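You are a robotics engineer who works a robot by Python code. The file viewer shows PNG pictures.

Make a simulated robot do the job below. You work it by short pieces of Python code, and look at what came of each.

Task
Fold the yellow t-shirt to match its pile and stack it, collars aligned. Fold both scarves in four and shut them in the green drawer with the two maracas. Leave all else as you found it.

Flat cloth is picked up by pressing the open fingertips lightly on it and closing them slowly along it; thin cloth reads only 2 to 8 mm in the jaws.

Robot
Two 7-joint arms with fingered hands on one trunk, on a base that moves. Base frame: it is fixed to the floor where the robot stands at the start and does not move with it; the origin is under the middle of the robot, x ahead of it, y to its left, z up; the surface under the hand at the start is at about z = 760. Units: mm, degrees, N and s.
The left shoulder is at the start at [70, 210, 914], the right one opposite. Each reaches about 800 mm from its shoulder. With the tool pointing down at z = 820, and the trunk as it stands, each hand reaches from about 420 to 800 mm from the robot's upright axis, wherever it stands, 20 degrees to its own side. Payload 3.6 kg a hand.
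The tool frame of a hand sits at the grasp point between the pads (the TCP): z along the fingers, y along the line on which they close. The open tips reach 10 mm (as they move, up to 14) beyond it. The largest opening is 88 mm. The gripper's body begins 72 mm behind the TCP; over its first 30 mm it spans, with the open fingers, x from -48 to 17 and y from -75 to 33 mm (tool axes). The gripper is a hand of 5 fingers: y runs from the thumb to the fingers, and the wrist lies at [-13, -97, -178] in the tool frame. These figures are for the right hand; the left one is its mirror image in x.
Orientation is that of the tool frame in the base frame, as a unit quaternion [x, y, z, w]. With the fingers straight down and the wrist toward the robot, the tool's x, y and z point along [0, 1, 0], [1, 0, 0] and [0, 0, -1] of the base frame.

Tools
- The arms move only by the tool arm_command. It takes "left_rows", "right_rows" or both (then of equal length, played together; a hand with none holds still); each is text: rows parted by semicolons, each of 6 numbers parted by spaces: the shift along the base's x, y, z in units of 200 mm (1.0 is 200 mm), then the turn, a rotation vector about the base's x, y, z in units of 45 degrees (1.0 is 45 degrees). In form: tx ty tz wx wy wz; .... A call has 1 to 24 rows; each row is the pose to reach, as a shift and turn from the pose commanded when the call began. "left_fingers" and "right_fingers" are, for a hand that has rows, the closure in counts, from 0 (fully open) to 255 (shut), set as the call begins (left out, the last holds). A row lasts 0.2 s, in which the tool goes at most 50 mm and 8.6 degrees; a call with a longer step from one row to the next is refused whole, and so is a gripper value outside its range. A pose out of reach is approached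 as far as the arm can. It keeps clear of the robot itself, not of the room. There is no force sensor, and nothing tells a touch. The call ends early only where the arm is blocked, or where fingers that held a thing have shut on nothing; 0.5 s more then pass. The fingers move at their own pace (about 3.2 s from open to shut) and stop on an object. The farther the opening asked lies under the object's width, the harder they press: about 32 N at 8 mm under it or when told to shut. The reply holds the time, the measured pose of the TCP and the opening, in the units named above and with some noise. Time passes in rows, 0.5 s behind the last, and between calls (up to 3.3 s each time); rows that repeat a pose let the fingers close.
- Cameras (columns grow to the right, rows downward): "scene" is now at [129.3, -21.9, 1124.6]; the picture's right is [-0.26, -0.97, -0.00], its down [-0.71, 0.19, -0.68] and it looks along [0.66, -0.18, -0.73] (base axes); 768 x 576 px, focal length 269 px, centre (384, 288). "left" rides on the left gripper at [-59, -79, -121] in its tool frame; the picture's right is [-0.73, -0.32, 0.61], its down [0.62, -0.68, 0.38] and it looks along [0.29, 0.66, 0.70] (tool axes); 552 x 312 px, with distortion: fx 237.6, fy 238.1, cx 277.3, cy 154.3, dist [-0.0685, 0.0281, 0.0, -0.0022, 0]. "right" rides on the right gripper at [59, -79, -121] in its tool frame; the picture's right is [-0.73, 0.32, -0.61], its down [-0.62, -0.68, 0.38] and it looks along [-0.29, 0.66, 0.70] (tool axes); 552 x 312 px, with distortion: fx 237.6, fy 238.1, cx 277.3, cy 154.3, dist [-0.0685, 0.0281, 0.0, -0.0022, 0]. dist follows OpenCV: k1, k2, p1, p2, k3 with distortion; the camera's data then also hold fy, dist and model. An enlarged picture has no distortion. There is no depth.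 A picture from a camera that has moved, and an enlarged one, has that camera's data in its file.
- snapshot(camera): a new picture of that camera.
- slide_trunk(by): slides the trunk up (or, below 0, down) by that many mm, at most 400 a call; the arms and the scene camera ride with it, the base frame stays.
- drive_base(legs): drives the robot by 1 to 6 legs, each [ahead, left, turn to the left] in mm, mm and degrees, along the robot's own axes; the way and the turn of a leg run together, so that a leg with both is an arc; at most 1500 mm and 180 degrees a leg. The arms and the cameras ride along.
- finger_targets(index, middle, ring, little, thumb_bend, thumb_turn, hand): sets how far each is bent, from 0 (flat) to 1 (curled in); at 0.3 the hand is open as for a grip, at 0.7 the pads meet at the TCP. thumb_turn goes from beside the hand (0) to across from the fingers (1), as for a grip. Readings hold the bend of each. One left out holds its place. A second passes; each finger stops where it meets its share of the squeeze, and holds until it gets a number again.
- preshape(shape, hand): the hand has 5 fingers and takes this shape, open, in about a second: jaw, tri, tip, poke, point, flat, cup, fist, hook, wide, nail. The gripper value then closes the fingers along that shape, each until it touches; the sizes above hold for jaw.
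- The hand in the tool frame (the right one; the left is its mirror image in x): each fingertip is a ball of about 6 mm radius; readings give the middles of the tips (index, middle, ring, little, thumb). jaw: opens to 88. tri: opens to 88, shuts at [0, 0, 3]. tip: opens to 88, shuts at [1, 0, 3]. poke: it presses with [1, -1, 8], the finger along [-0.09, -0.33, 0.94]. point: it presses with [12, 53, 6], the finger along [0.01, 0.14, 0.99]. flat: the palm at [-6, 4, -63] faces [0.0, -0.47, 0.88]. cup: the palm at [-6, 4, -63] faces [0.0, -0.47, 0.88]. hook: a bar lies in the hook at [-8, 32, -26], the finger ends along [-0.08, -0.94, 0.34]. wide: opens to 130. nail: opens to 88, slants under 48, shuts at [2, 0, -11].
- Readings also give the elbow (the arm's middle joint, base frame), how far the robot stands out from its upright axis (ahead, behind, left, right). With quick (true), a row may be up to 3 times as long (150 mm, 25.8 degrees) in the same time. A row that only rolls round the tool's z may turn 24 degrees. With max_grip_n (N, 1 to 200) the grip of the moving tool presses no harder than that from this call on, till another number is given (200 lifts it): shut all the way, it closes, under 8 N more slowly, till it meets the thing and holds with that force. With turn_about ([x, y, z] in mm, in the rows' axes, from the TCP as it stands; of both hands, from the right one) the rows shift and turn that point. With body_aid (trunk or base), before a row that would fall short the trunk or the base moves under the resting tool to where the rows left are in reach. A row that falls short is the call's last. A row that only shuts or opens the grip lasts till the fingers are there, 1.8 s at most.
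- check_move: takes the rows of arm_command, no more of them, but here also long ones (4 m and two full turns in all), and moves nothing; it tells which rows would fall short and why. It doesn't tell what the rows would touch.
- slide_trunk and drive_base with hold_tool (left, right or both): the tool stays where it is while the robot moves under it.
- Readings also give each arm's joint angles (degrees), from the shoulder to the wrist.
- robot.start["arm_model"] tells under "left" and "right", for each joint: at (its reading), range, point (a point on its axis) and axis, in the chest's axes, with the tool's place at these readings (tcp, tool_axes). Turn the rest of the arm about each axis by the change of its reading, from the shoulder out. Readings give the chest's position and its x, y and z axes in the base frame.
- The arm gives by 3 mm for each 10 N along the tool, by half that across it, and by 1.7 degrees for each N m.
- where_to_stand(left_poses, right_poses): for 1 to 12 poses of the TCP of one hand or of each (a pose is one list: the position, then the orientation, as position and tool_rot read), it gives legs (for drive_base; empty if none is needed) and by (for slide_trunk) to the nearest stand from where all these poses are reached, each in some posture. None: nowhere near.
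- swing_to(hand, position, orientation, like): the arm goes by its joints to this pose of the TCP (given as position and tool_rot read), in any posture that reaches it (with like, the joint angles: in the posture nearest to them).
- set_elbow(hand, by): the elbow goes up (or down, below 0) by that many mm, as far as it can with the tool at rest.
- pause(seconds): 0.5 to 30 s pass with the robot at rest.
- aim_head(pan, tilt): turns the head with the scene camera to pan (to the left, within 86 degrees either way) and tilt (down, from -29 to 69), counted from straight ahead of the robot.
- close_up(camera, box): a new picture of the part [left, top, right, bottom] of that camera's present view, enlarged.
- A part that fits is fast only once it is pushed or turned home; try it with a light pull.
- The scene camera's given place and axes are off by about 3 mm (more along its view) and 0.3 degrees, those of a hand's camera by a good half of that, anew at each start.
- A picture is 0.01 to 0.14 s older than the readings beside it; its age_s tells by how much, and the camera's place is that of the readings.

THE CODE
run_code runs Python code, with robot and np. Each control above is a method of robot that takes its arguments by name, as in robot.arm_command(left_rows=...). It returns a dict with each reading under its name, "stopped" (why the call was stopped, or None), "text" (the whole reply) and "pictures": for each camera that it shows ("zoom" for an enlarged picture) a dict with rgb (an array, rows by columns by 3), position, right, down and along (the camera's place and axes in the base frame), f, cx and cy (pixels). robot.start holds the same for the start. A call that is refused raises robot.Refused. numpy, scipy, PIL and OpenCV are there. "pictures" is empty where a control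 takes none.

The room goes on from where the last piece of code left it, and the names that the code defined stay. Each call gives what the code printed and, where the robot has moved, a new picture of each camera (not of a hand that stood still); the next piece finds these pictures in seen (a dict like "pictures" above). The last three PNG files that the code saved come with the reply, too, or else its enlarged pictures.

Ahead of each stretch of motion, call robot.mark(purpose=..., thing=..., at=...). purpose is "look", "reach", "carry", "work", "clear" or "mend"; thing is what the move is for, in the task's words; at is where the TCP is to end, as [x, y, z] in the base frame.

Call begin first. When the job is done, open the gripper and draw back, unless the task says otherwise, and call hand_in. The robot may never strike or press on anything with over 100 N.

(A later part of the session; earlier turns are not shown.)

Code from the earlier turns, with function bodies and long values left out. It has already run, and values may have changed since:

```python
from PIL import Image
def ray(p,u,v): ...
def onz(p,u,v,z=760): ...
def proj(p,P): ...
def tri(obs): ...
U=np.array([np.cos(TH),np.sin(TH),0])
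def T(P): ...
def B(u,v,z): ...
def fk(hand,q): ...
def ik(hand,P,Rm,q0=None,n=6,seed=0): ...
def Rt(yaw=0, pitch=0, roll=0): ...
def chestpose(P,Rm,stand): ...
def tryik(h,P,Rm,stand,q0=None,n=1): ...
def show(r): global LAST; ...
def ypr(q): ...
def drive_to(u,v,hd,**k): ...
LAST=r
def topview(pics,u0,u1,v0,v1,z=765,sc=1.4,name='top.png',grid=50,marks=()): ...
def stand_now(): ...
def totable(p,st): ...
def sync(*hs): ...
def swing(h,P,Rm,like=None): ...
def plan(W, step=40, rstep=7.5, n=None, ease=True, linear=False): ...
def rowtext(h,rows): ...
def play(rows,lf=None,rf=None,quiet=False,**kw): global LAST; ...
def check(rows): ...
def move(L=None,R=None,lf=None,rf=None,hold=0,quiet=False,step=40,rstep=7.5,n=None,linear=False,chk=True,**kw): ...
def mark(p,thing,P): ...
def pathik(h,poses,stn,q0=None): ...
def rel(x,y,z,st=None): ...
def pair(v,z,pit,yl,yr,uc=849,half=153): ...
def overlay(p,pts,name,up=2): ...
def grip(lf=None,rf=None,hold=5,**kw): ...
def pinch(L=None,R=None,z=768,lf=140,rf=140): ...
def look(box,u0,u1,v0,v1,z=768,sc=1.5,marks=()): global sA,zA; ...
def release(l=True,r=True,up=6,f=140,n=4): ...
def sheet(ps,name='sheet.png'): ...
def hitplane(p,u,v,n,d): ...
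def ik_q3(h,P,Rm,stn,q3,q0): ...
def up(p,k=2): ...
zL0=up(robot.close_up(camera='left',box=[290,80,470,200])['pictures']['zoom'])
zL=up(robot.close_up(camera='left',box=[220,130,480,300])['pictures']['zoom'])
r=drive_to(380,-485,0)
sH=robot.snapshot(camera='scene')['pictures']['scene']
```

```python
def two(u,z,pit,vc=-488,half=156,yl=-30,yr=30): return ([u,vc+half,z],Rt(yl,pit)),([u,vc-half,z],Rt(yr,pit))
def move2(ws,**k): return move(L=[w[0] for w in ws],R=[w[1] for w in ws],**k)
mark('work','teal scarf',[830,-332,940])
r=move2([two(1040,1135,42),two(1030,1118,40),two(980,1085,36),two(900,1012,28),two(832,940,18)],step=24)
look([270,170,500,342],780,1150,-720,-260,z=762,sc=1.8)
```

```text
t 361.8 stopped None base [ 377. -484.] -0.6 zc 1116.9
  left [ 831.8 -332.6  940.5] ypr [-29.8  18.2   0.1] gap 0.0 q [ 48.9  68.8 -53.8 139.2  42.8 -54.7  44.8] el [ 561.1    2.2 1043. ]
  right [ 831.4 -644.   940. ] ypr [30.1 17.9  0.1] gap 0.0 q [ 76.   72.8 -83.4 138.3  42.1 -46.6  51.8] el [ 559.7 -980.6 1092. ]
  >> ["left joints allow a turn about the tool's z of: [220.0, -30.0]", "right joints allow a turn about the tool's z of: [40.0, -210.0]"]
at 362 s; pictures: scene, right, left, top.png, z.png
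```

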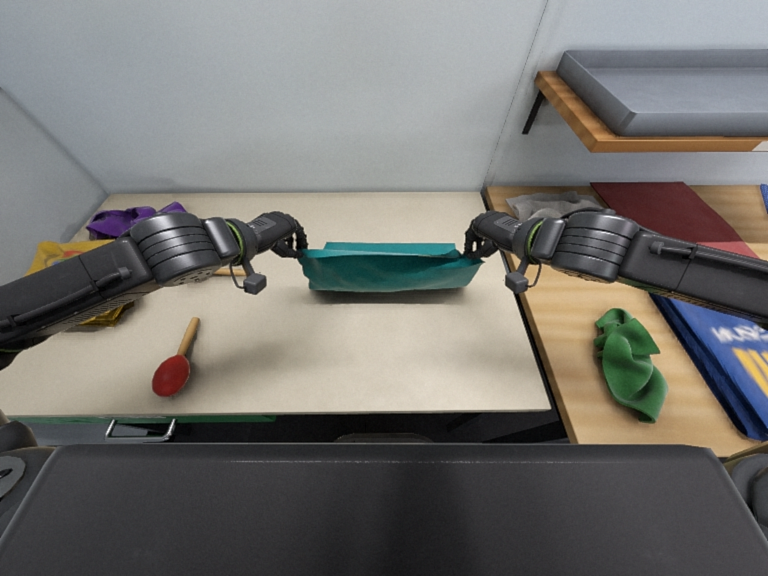

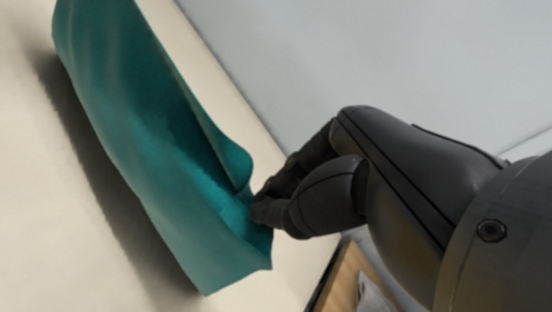

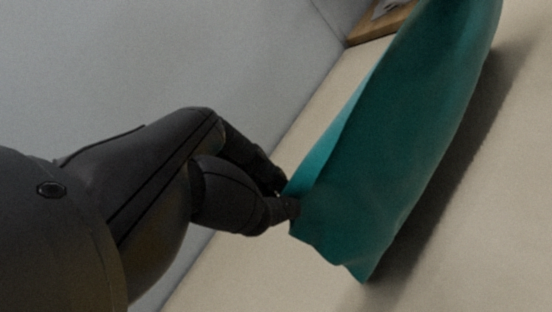

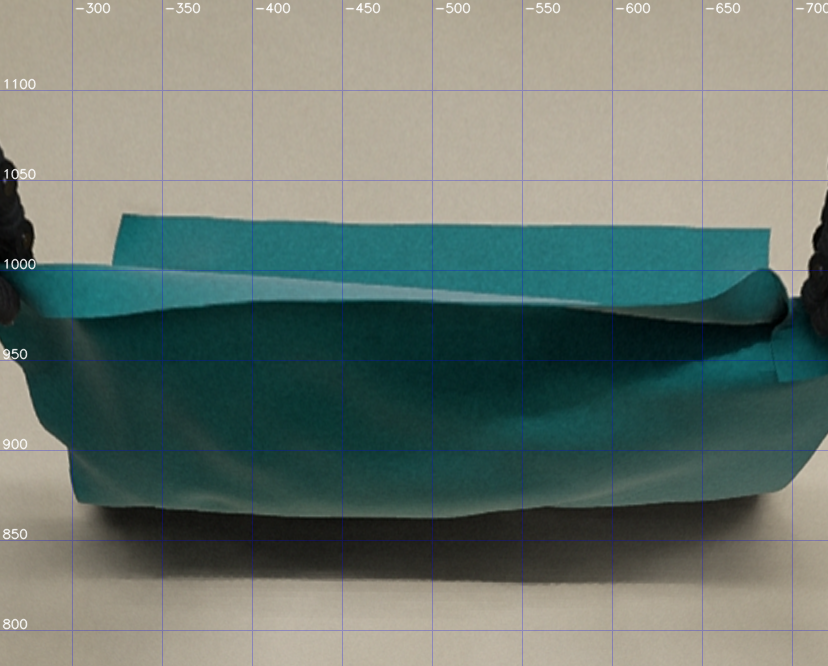

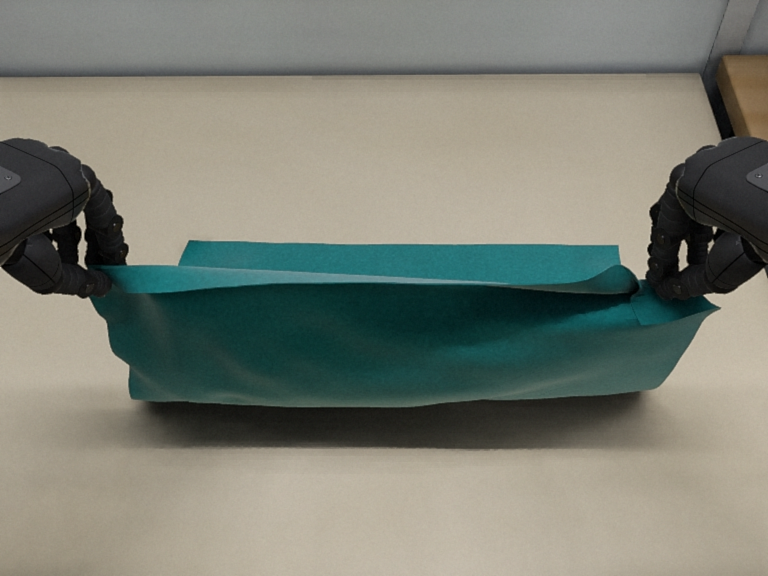

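```python
mark('work','teal scarf',[992,-344,785])
r=move2([two(822,912,14,-492),two(860,905,10,-496),two(925,865,4,-499),two(975,812,-2,-500),two(990,788,-5,-500)],step=22)
look([270,170,500,342],780,1150,-720,-260,z=764,sc=1.8)
```

```text
t 365.0 stopped None base [ 377. -484.] -0.6 zc 1116.2
  left [ 988.9 -344.5  788.3] ypr [-30.2  -5.   -0.1] gap 0.0 q [ 58.9  34.8 -66.5  80.4  57.9 -58.4  12.3] el [ 684.2 -122.9  988. ]
  right [ 989.5 -656.2  787.8] ypr [30.2 -5.1  0.1] gap 0.0 q [ 74.2  39.6 -91.1  79.2  72.3 -45.4  14.2] el [ 689.1 -869.7 1047. ]
  >> ["left joints allow a turn about the tool's z of: [60.0, -110.0]", "right joints allow a turn about the tool's z of: [110.0, -60.0]"]
at 365 s; pictures: scene, right, left, top.png, z.png
```

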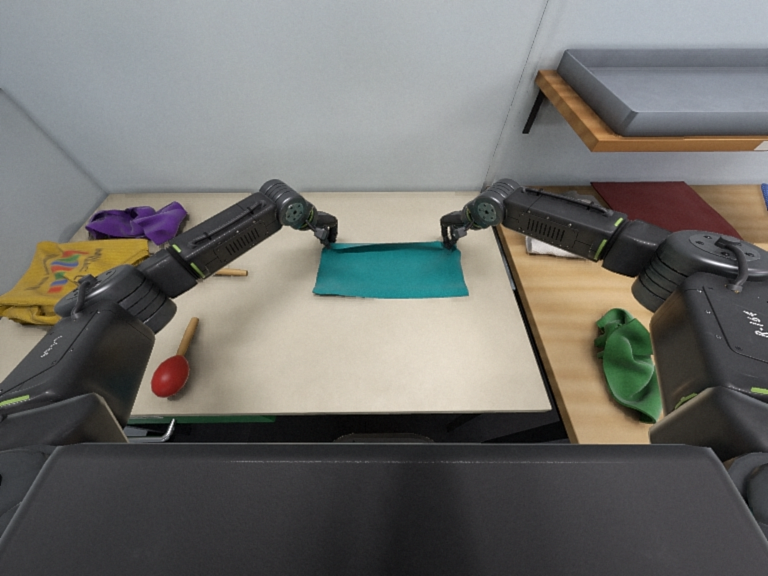

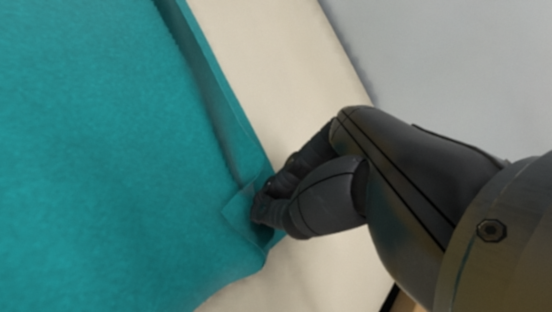

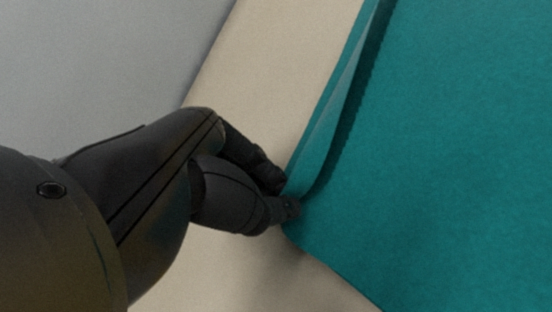

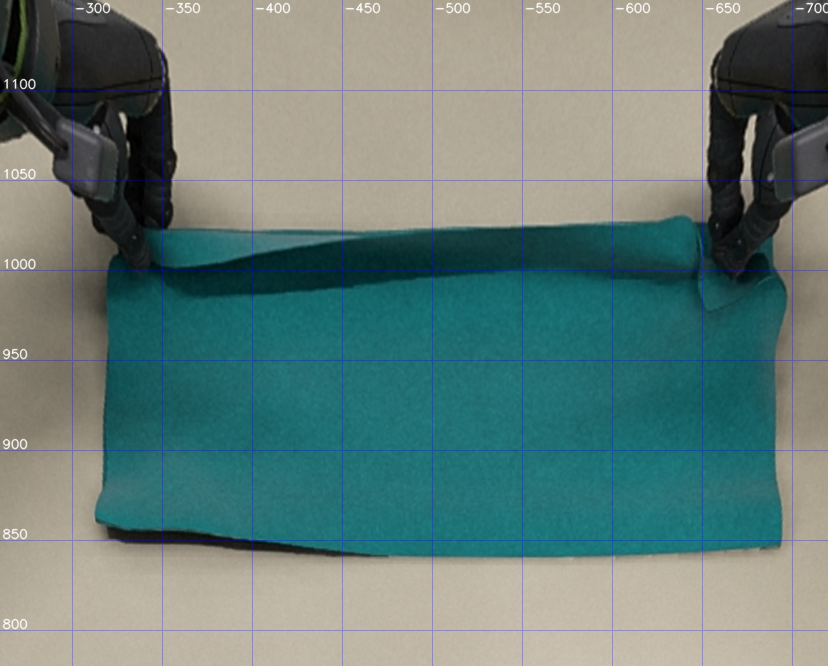

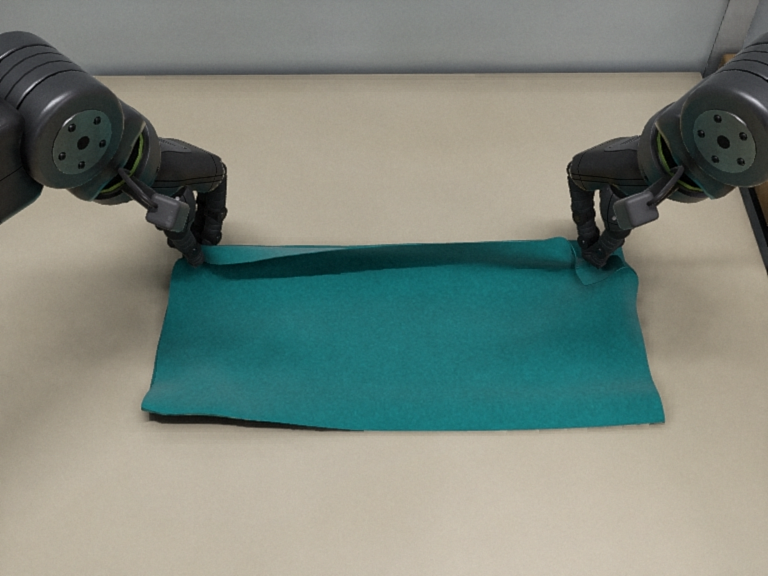

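```python
r=move2([two(997,776,-5,-501)],step=8,quiet=True)
mark('clear','teal scarf',[1000,-300,900])
r=move2([two(1012,779,-5,-501,half=158)],lf=160,rf=160,n=4,hold=1,chk=False,quiet=True)
r=move(L=[([1018,-340,815],Rt(-30,0)),([980,-290,905],Rt(-25,10))],R=[([1018,-662,815],Rt(30,0)),([980,-700,905],Rt(25,10))],step=30)
look([270,170,500,342],780,1150,-720,-260,z=764,sc=1.8)
```

```text
t 369.1 stopped None base [ 377. -484.] -0.6 zc 1116.7
  left [ 979.9 -290.8  904.9] ypr [-24.9  10.1  -0.1] gap 32.5 q [ 59.2  51.8 -58.1 101.1  56.9 -55.1  21.8] el [ 637.3  -49.6 1023. ]
  right [ 979.6 -700.6  904.5] ypr [25.2 10.1 -0.1] gap 33.8 q [ 80.2  57.3 -86.4  99.6  65.4 -41.8  25.6] el [ 632.1 -938.1 1086. ]
  >> ["left joints allow a turn about the tool's z of: [80.0, -130.0]", "right joints allow a turn about the tool's z of: [130.0, -80.0]"]
at 369 s; pictures: scene, right, left, top.png, z.png
```

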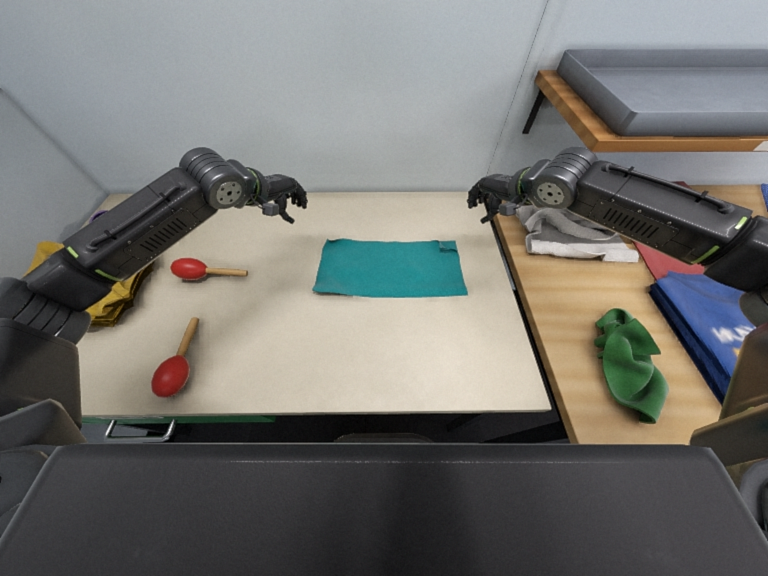

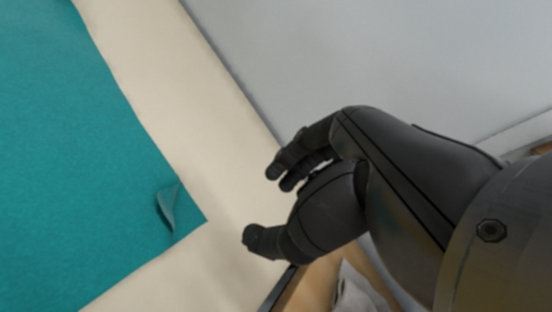

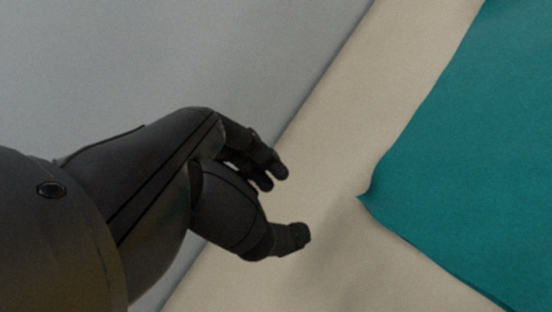

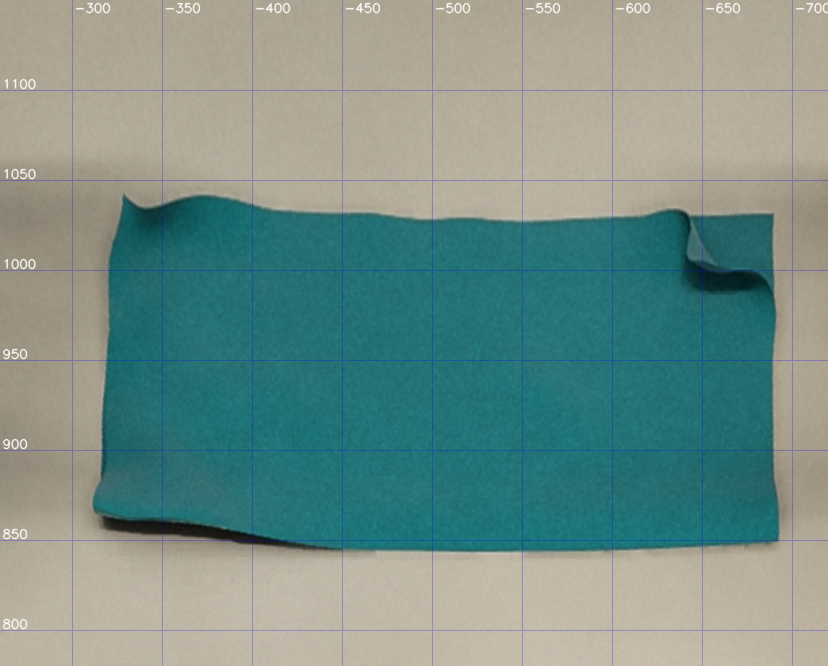

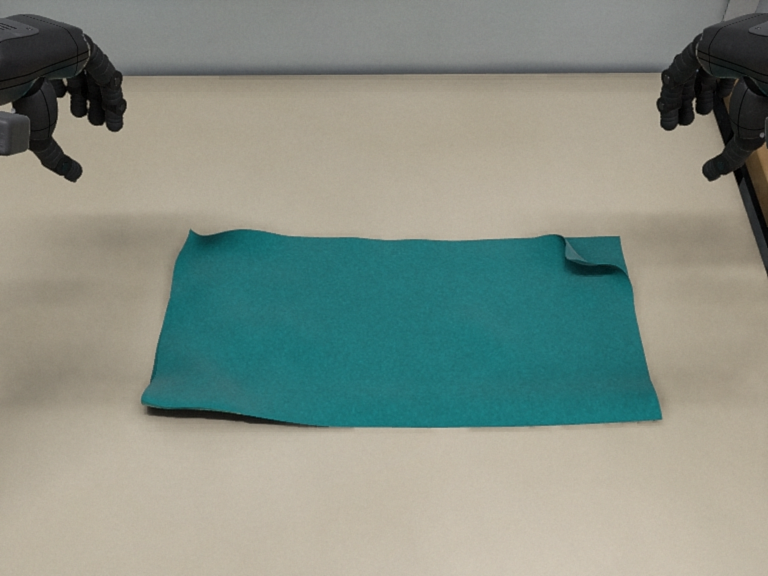

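```python
mark('mend','teal scarf',[1035,-690,773])
r=move(R=[([975,-640,850],Rt(12,3)),([976,-612,800],Rt(5,0)),([980,-612,774],None)],rf=235,step=20,quiet=True)
r=move(R=[([1008,-652,773.5],None),([1036,-690,773],None),([1046,-704,790],None),([1000,-690,900],Rt(20,10))],step=20,quiet=True)
look([270,170,500,342],780,1150,-720,-260,z=764,sc=1.8)
```

```text
at 375 s; pictures: scene, right, top.png, z.png
```

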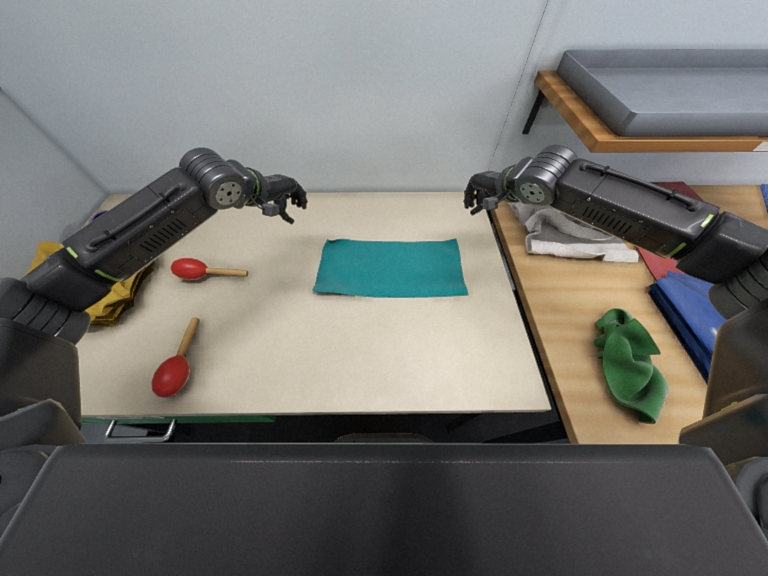

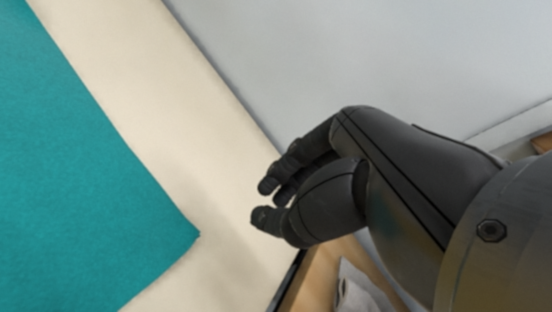

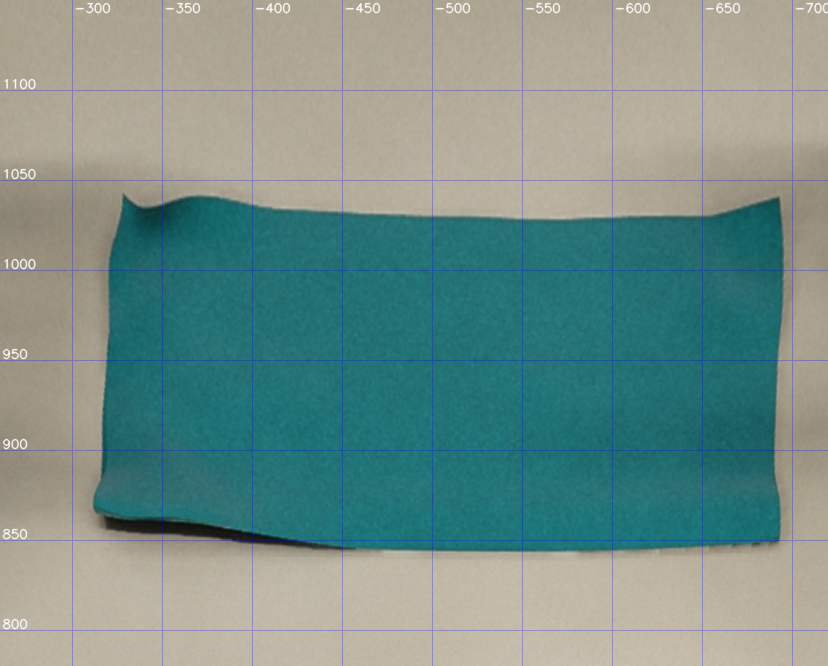

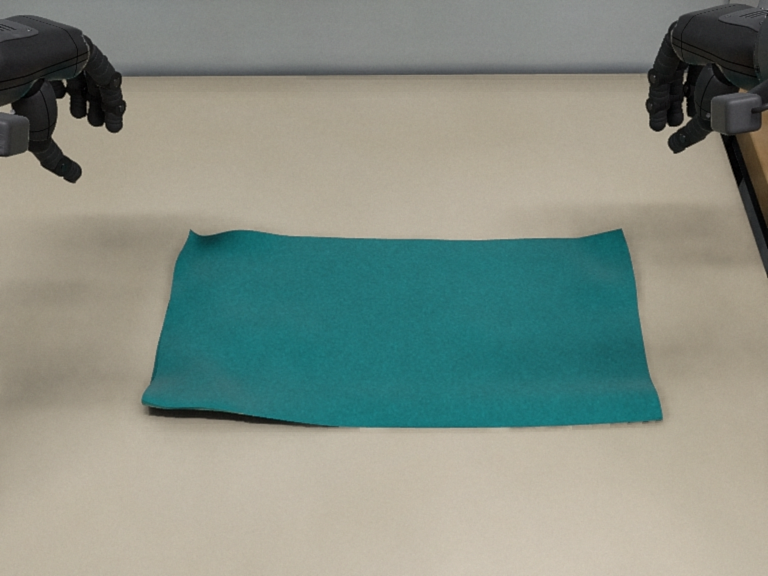

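```python
mark('reach','purple scarf',[1000,60,880])
r=move(L=[([880,-290,940],Rt(-15,22))],R=[([985,-640,930],Rt(22,10))],rf=145,step=40,quiet=True)
r=drive_to(372,-215,24);sync()
```

```text
leg [ 50.  266.5] 24.6
t 378.5 stopped None base [ 371.4 -217.3] 24.5 zc 1117.6
  left [745.9 168.3 939.9] ypr [ 9.7 22.  -0. ] gap 32.5 q [ 45.7  67.6 -51.2 134.   31.1 -58.4  55.2] el [ 335.1  296.2 1034. ]
  right [ 989.1 -104.7  930. ] ypr [47.1 10.  -0.1] gap 37.2 q [ 82.1  49.  -84.6 101.1  57.1 -50.7  39.2] el [ 812.3 -484.  1090. ]
at 379 s; pictures: scene, right, left
```

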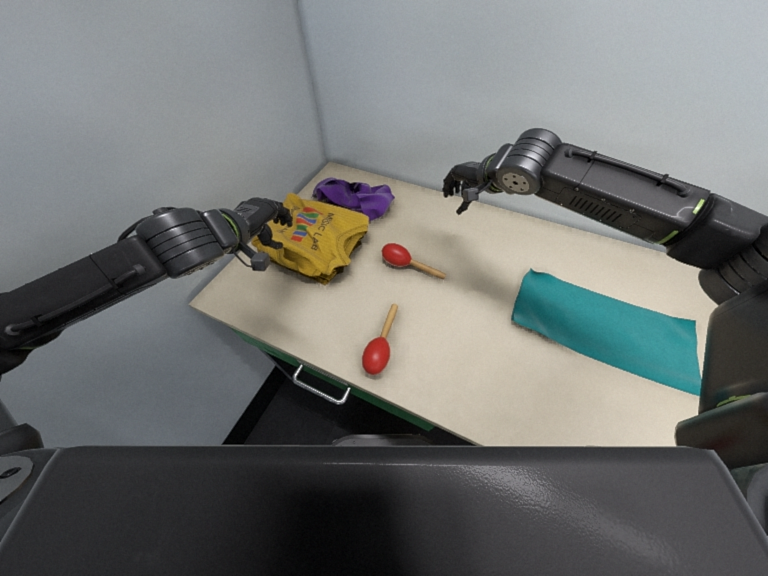

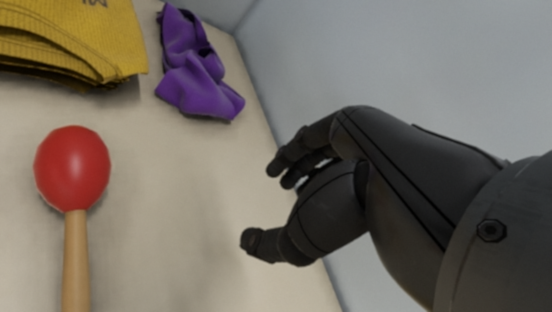

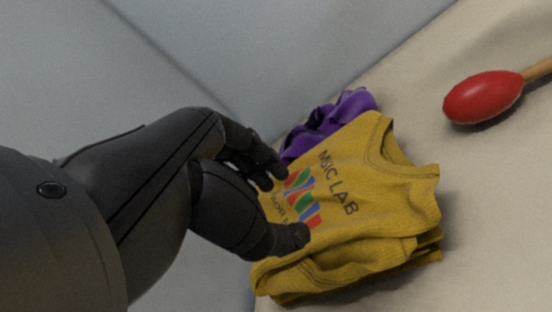

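```python
zT=robot.close_up(camera='scene',box=[302,160,410,241])['pictures']['zoom']
zR=up(robot.close_up(camera='right',box=[130,0,270,130])['pictures']['zoom'])
Image.fromarray(zT['rgb']).save('z.png');Image.fromarray(zR['rgb']).save('r.png')
```

```text
at 379 s; pictures: z.png, r.png
```

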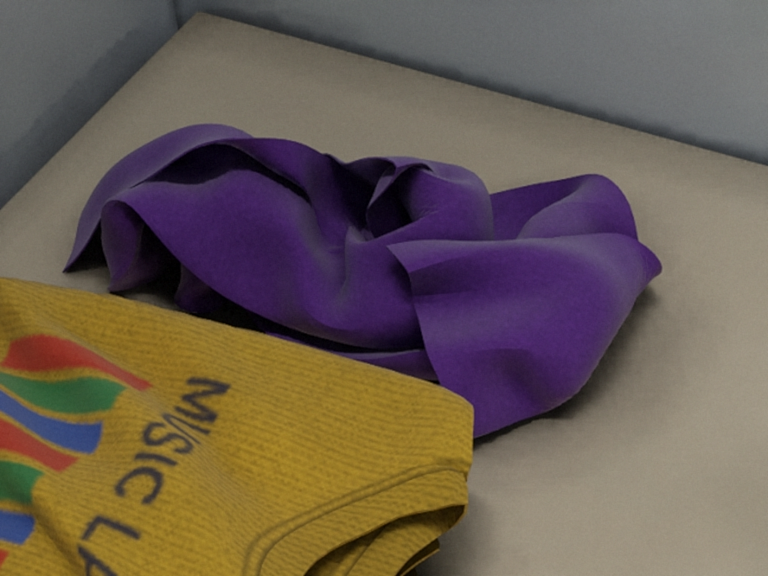

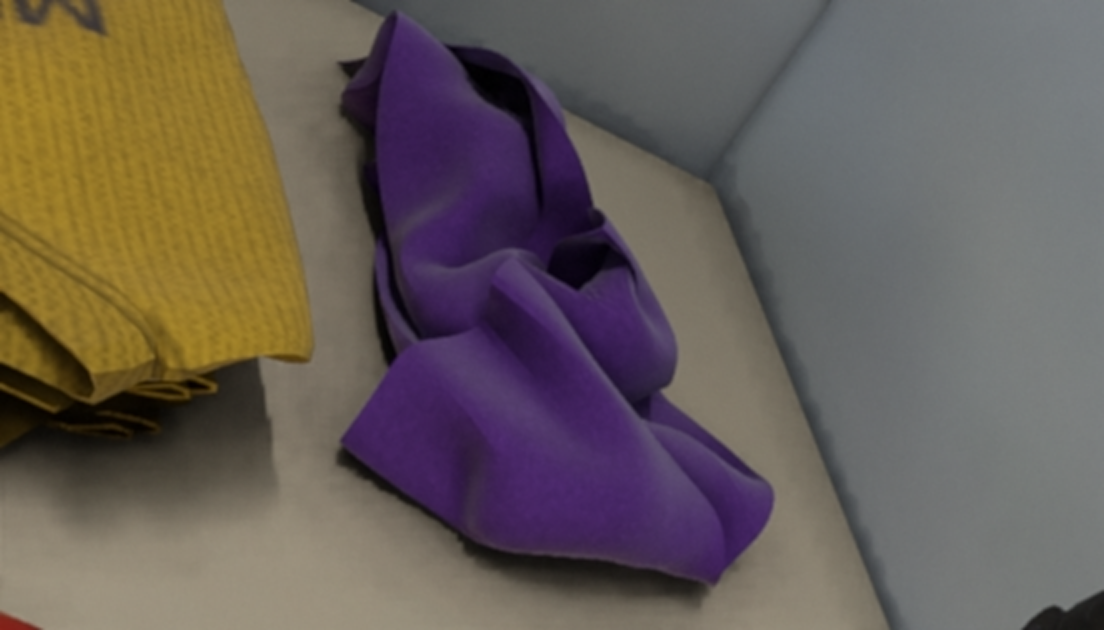

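```python
for z in (762,770): print([T(onz(zR,u,v,z)) for u,v in ((341,442),(470,538),(405,347))])
print(T(tri([(zR,715,583),(zT,661,268)])[0]),T(tri([(zR,490,285),(zT,388,246)])[0]))
r=move(R=[([1020,40,900],Rt(42,6)),([1032,122,830],Rt(40,1.5))],step=36)
zR=up(robot.close_up(camera='right',box=[120,120,380,290])['pictures']['zoom'])
overlay(zR,[(1020,125,763),(1035,125,763)],'r.png',up=1)
```

```text
[array([1007.7,  134.1,  762. ]), array([1043.7,  104.4,  762. ]), array([1036.1,  186.8,  762. ])]
[array([1003.9,  126.2,  770. ]), array([1038.9,   97.3,  770. ]), array([1031.5,  177.3,  770. ])]
[1123.9   86.3  785.7] [1046.9  174.8  815.5]
right hand would fall short: row 8, 9 (row 8: the arm is stretched; short by 12.0 mm and 0.0 degrees; no clear posture reaches the last pose from here; it does with the base 100.0 mm ahead and 0.0 to the left; with body_aid the robot looks for a place from which the rows are in reach)
right fingertips at the last pose, as now bent (base frame): [[1049.0, -138.0, 828.0], [1055.0, -151.0, 828.0], [1061.0, -164.0, 831.0], [1068.0, -175.0, 841.0], [1005.0, -164.0, 827.0]]
Traceback (most recent call last):
  File "code109", line 4, in <module>
    r=move(R=[([1020,40,900],Rt(42,6)),([1032,122,830],Rt(40,1.5))],step=36)
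  File "code12", line 70, in move
    print(c['text']);raise RuntimeError('unreachable')
                     ^^^^^^^^^^^^^^^^^^^^^^^^^^^^^^^^^
RuntimeError: unreachable
at 379 s; pictures: scene
```

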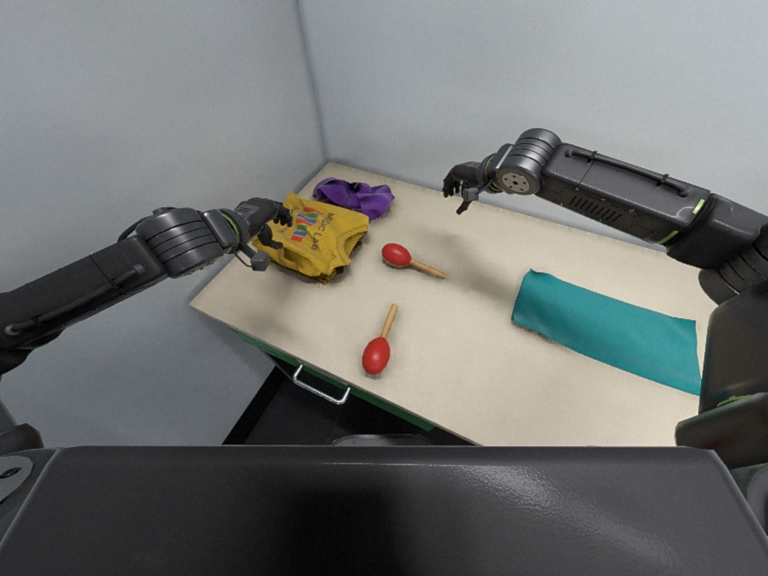

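```python
stn=(378,-155,30,1117)
print('R',ik_q3('right',[1022,131,768],Rt(40,1.5),stn,-70,[70,10,-70,40,50,-40,20]))
P0=rel(520,170,1000);print(P0)
e,q,el=ik_q3('left',P0,Rt(20,40),stand_now(),-25,[35,30,-25,115,10,-60,30]);print(e,q,el)
pts=fk('left',q)[2];print('elbow after drive',totable(pts[3],stn))
q0=np.array(LAST['left_joint angles'])
print([totable(fk('left',q0+(q-q0)*a)[2][3],stand_now()).round() for a in (0,.25,.5,.75)])
```

```text
R (np.float64(0.0), array([ 64.,  11., -70.,  47.,  43., -48.,  31.]), array([ 799., -188.,  993.]))
[ 777.   152.4 1000. ]
0.0 [ 25.  38. -25. 138.   4. -74.  43.] [391. 219. 902.]
elbow after drive [354.1 281.9 902.3]
[array([ 336.,  299., 1034.]), array([ 358.,  288., 1002.]), array([374., 271., 968.]), array([386., 248., 935.])]
at 379 s; pictures: none, as the robot has not moved
```

```python
mark('reach','purple scarf',[1022,131,768])
swing('left',P0,Rt(20,40),like=q)
r=drive_to(378,-155,30);sync()
r=move(R=[([1000,70,895],Rt(46,6)),([1021,130,828],Rt(40,1.5))],step=36)
zR=up(robot.close_up(camera='right',box=[120,120,380,290])['pictures']['zoom'])
overlay(zR,[(1006,131,763),(1022,131,763)],'r.png',up=1)
```

```text
t 379.8 stopped None base [ 371.4 -217.3] 24.5 zc 1118.1
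  left [ 777.6  152.2 1000.5] ypr [20.  39.9 -0. ] gap 32.5 q [ 57.5  60.8 -64.3 138.3   4.3 -71.6  75.6] el [ 380.9  295.2 1036. ]
  right [ 989.2 -105.7  930. ] ypr [47.1 10.2 -0.1] gap 37.2 q [ 82.1  49.  -84.6 101.1  57.  -50.6  39.2] el [ 812.3 -484.  1090. ]
leg [34.4 52.4] 5.5
t 383.7 stopped stopped in leg 1: the robot was blocked (the scanner: something stands in an arm's way); the commanded pose is now the measured one base [ 374.8 -167.9] 29.1 zc 1118.1
  left [751.8 238.7 999.8] ypr [24.8 39.9  0.1] gap 32.5 q [ 57.4  60.8 -64.3 138.3   4.2 -71.5  75.6] el [ 344.7  348.6 1036. ]
  right [984.1  -1.1 930. ] ypr [51.8 10.1 -0.1] gap 37.2 q [ 82.1  49.  -84.6 101.1  57.  -50.6  39.2] el [ 839.3 -392.7 1090. ]
  >> ["stopped in leg 1: the robot was blocked (the scanner: something stands in an arm's way); the commanded pose is now the measured one"]
t 385.5 stopped None base [ 374.8 -167.9] 29.1 zc 1118.1
  left [751.4 239.2 999.8] ypr [24.8 39.9  0.1] gap 32.5 q [ 57.4  60.8 -64.3 138.4   4.2 -71.6  75.6] el [ 344.7  348.6 1036. ]
  right [1020.6  130.2  828. ] ypr [40.   1.6 -0.1] gap 37.2 q [ 76.2  13.3 -85.9  53.5  54.8 -50.5  39.7] el [ 822.  -206.7 1047. ]
  >> ["right joints allow a turn about the tool's z of: [50.0, -40.0]"]
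at 385 s; pictures: scene, right, left, r.png
```

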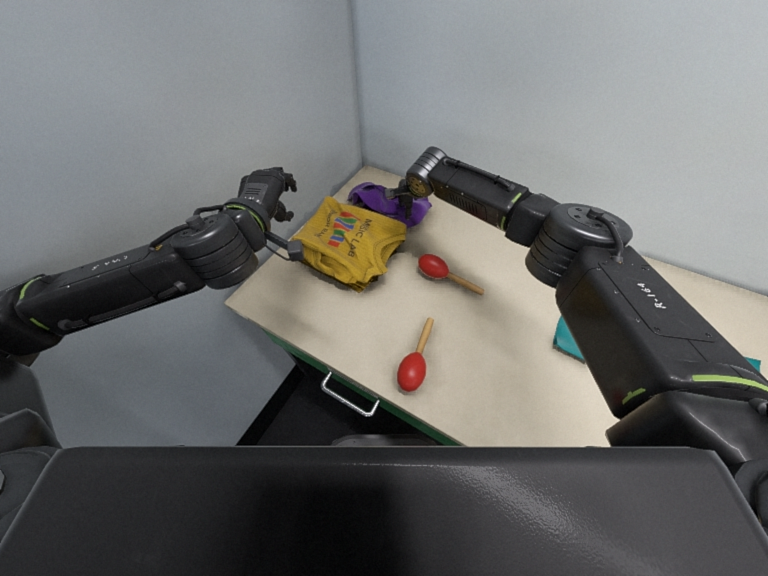

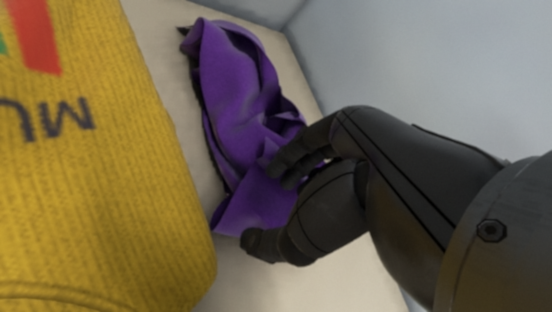

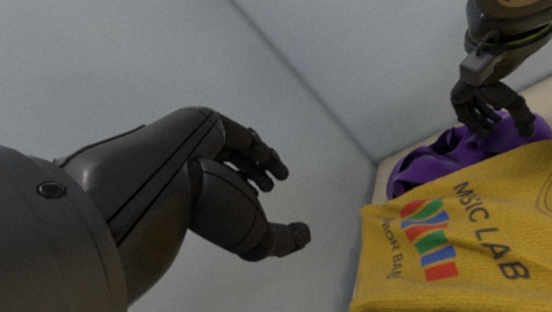

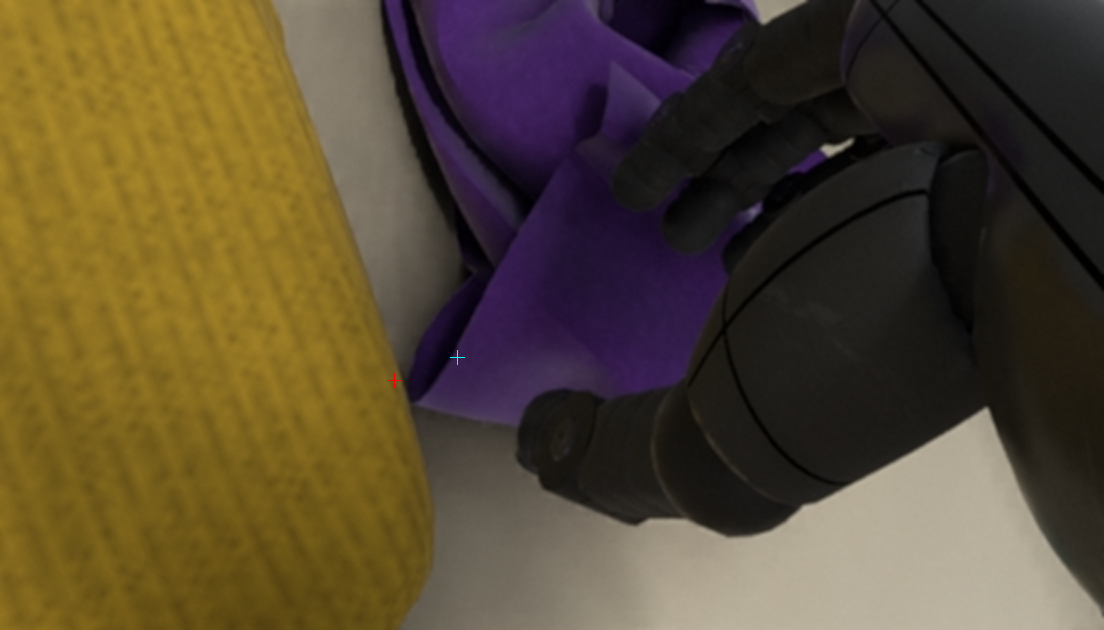

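```python
_drive_to=drive_to
def drive_to(*a,**k):
    r=_drive_to(*a,**k);sync()
    if r['stopped']: raise RuntimeError('drive stopped')
    return r
r=move(R=[([1020,127,795],None),([1020,127,767.5],None)],step=15,quiet=True);print(r['right_position'][2])
grip(rf=255,hold=1,max_grip_n=15)
mark('work','purple scarf',[1060,-120,900])
r=move(R=[([1026,122,815],None),([1045,70,885],Rt(42,10)),([1065,-30,915],Rt(45,14))],step=24)
```

```text
770.9
t 389.3 stopped None base [ 374.8 -167.9] 29.1 zc 1118.6
  left [ 751.  239. 1000.] ypr [24.8 39.9  0.1] gap 32.5 q [ 57.3  60.8 -64.4 138.2   4.2 -71.4  75.6] el [ 344.7  348.6 1036. ]
  right [1019.6  127.8  771. ] ypr [40.   1.8 -0.2] gap 2.6 q [ 71.5  10.2 -88.3  46.1  53.5 -43.   39.3] el [ 808.4 -194.9 1022. ]
  >> ["right joints allow a turn about the tool's z of: [40.0, -20.0]"]
t 392.3 stopped None base [ 374.8 -167.9] 29.1 zc 1118.3
  left [751.9 238.5 999.8] ypr [24.8 39.9  0.1] gap 32.5 q [ 57.4  60.8 -64.3 138.3   4.2 -71.5  75.6] el [ 344.7  348.6 1036. ]
  right [1065.   -30.   915.4] ypr [44.8 13.9  0.1] gap 2.0 q [ 79.6  49.3 -84.2  88.   56.6 -42.2  35.4] el [ 837.9 -395.1 1081. ]
  >> ["right joints allow a turn about the tool's z of: [120.0, -80.0]"]
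at 393 s; pictures: scene, right
```

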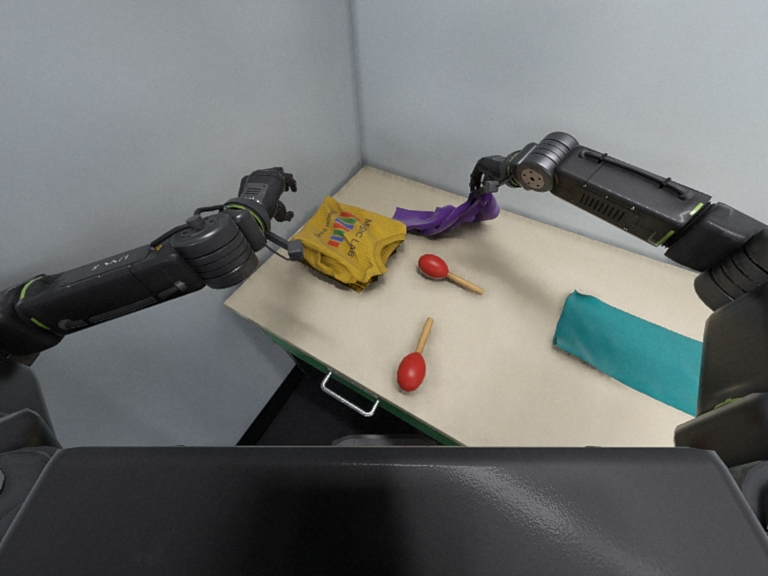

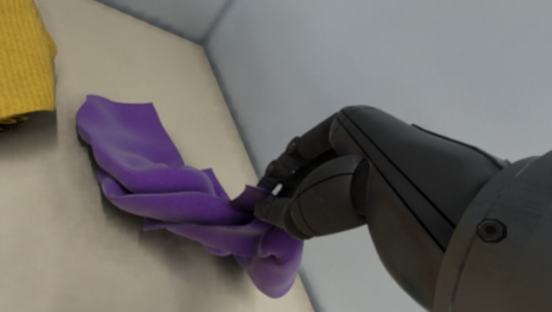

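```python
r=move(R=[([1065,-30,1050],Rt(45,30)),([1040,-40,1215],Rt(42,48))],step=30,hold=2)
zT=robot.close_up(camera='scene',box=[380,0,600,240])['pictures']['zoom']
```

```text
t 395.5 stopped None base [ 374.8 -167.9] 29.1 zc 1118.6
  left [752.1 238.5 999.7] ypr [24.7 39.8  0.1] gap 32.5 q [ 57.3  60.8 -64.3 138.2   4.2 -71.4  75.7] el [ 344.7  348.6 1036. ]
  right [1040.7  -40.  1215. ] ypr [41.6 48.   0.2] gap 2.0 q [ 93.9  57.6 -68.1 105.8  41.9 -46.6  51. ] el [ 823.8 -438.4 1142. ]
  >> ["right joints allow a turn about the tool's z of: [140.0, -20.0]"]
at 396 s; pictures: scene, right, 445_zoom.png
```

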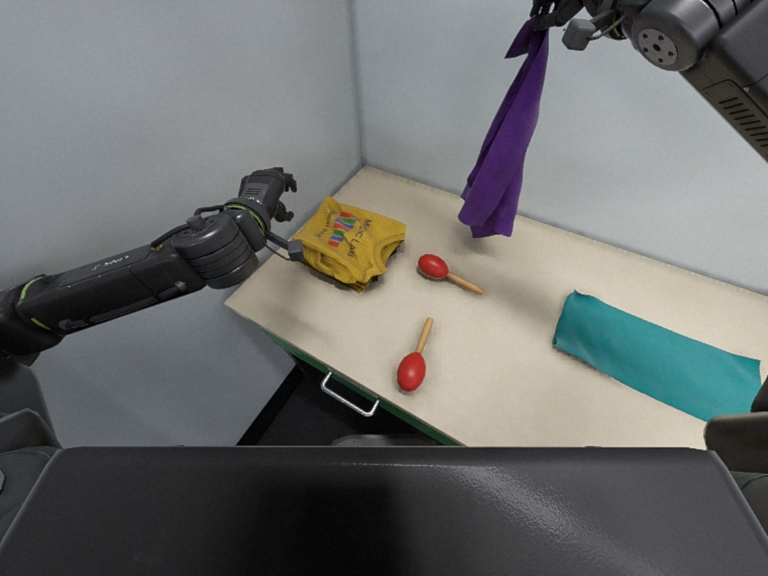

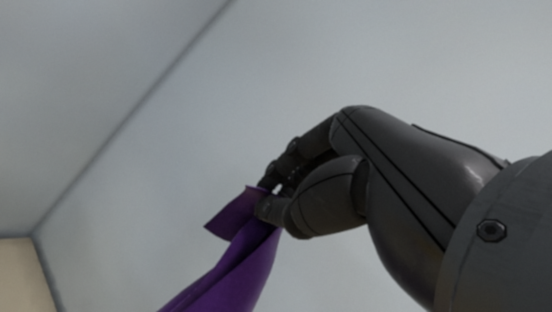

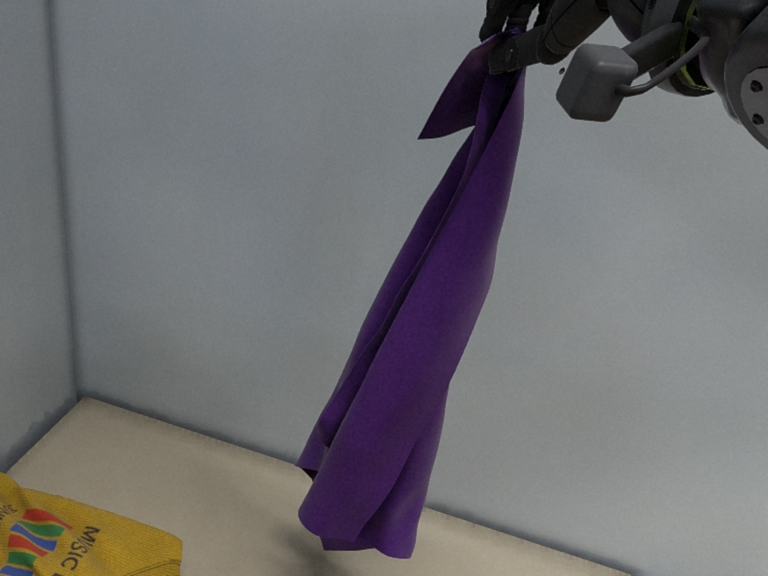

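```python
mark('carry','purple scarf',[720,-270,1215])
r=move(R=[([1010,-40,1255],Rt(42,50))],step=25,quiet=True)
r=drive_to(235,-370,0)
r=move(R=[([760,-420,1245],Rt(28,48)),([722,-275,1215],Rt(40,45))],L=[([740,-110,990],Rt(-15,35)),([700,-40,980],Rt(-25,28))],step=32,hold=3)
zT=robot.close_up(camera='scene',box=[230,20,500,330])['pictures']['zoom']
```

```text
leg [-188.1 -162.2] -29.1
t 401.2 stopped None base [ 239.5 -370.7] 0.3 zc 1118.6
  left [ 761.  -193.6 1000.5] ypr [-3.9 39.9  0. ] gap 32.5 q [ 57.3  60.8 -64.3 138.3   4.1 -71.5  75.7] el [ 457.    99.3 1036. ]
  right [ 853.5 -562.1 1255.3] ypr [13.7 50.2 -0.2] gap 2.0 q [ 97.5  57.1 -65.5 109.3  43.6 -51.9  51.4] el [ 499.4 -819.7 1155. ]
t 405.9 stopped None base [ 239.5 -370.7] 0.3 zc 1118.8
  left [700.9 -38.6 980.1] ypr [-24.9  27.9  -0.2] gap 32.5 q [ 41.6 103.1 -53.2 127.7  79.9 -10.7  12.2] el [ 286.7  146.3 1165. ]
  right [ 722.7 -273.8 1215. ] ypr [40.2 45.1 -0. ] gap 2.0 q [100.   26.4 -69.3 119.5  39.5 -62.7  66.3] el [ 594.  -687.3 1179. ]
  >> ["left joints allow a turn about the tool's z of: [0.0, 0.0]", "right joints allow a turn about the tool's z of: [160.0, -150.0]"]
at 407 s; pictures: scene, right, left, 452_zoom.png
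```

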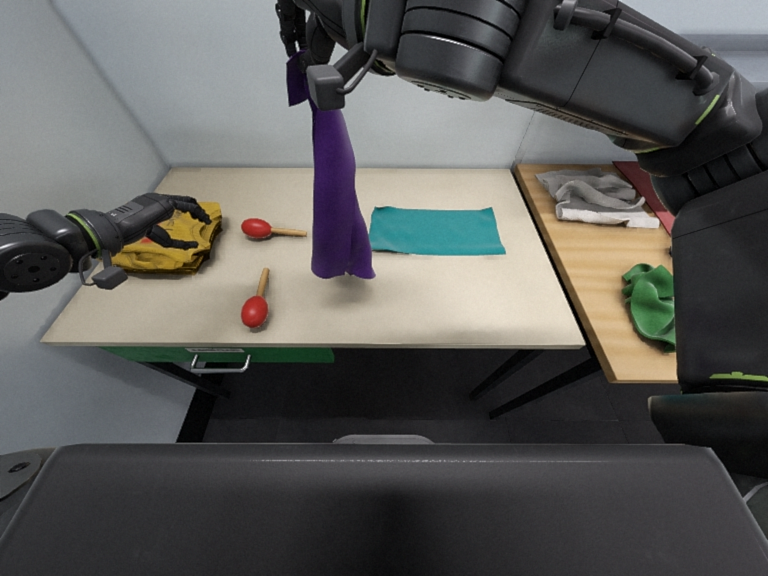

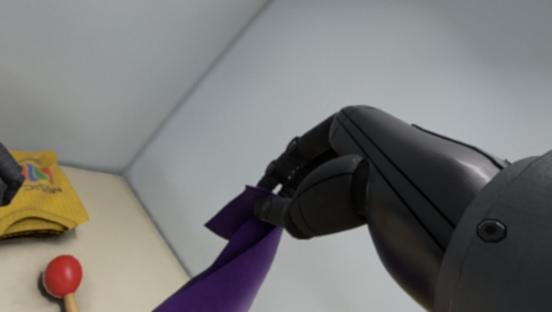

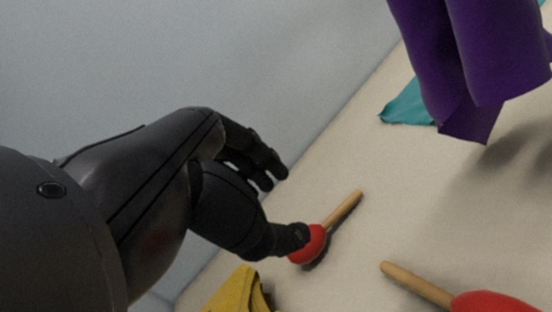

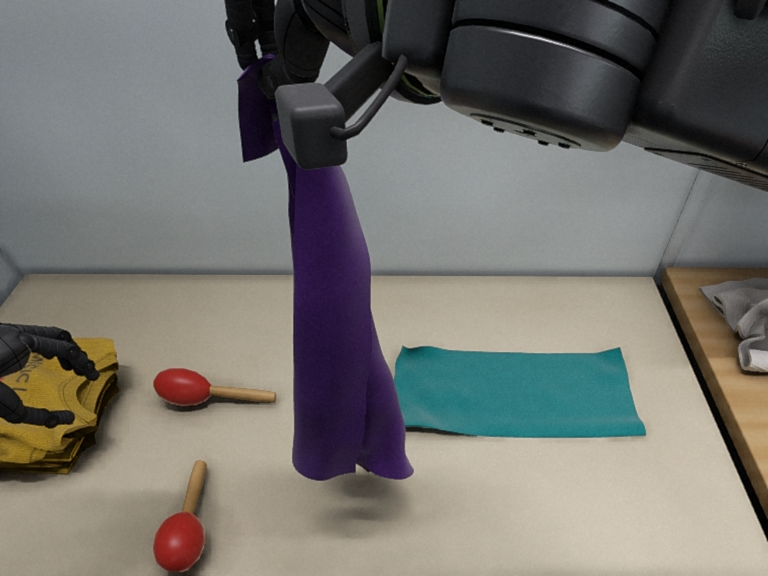

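```python
s=robot.snapshot(camera="scene")
p=s['pictures']['scene']
from PIL import Image
Image.fromarray(p['rgb']).resize((1536,1152),Image.LANCZOS).save('scene.png')
print(s['text'][:1500])
```

```text
taken
at 409 s; pictures: scene.png
```

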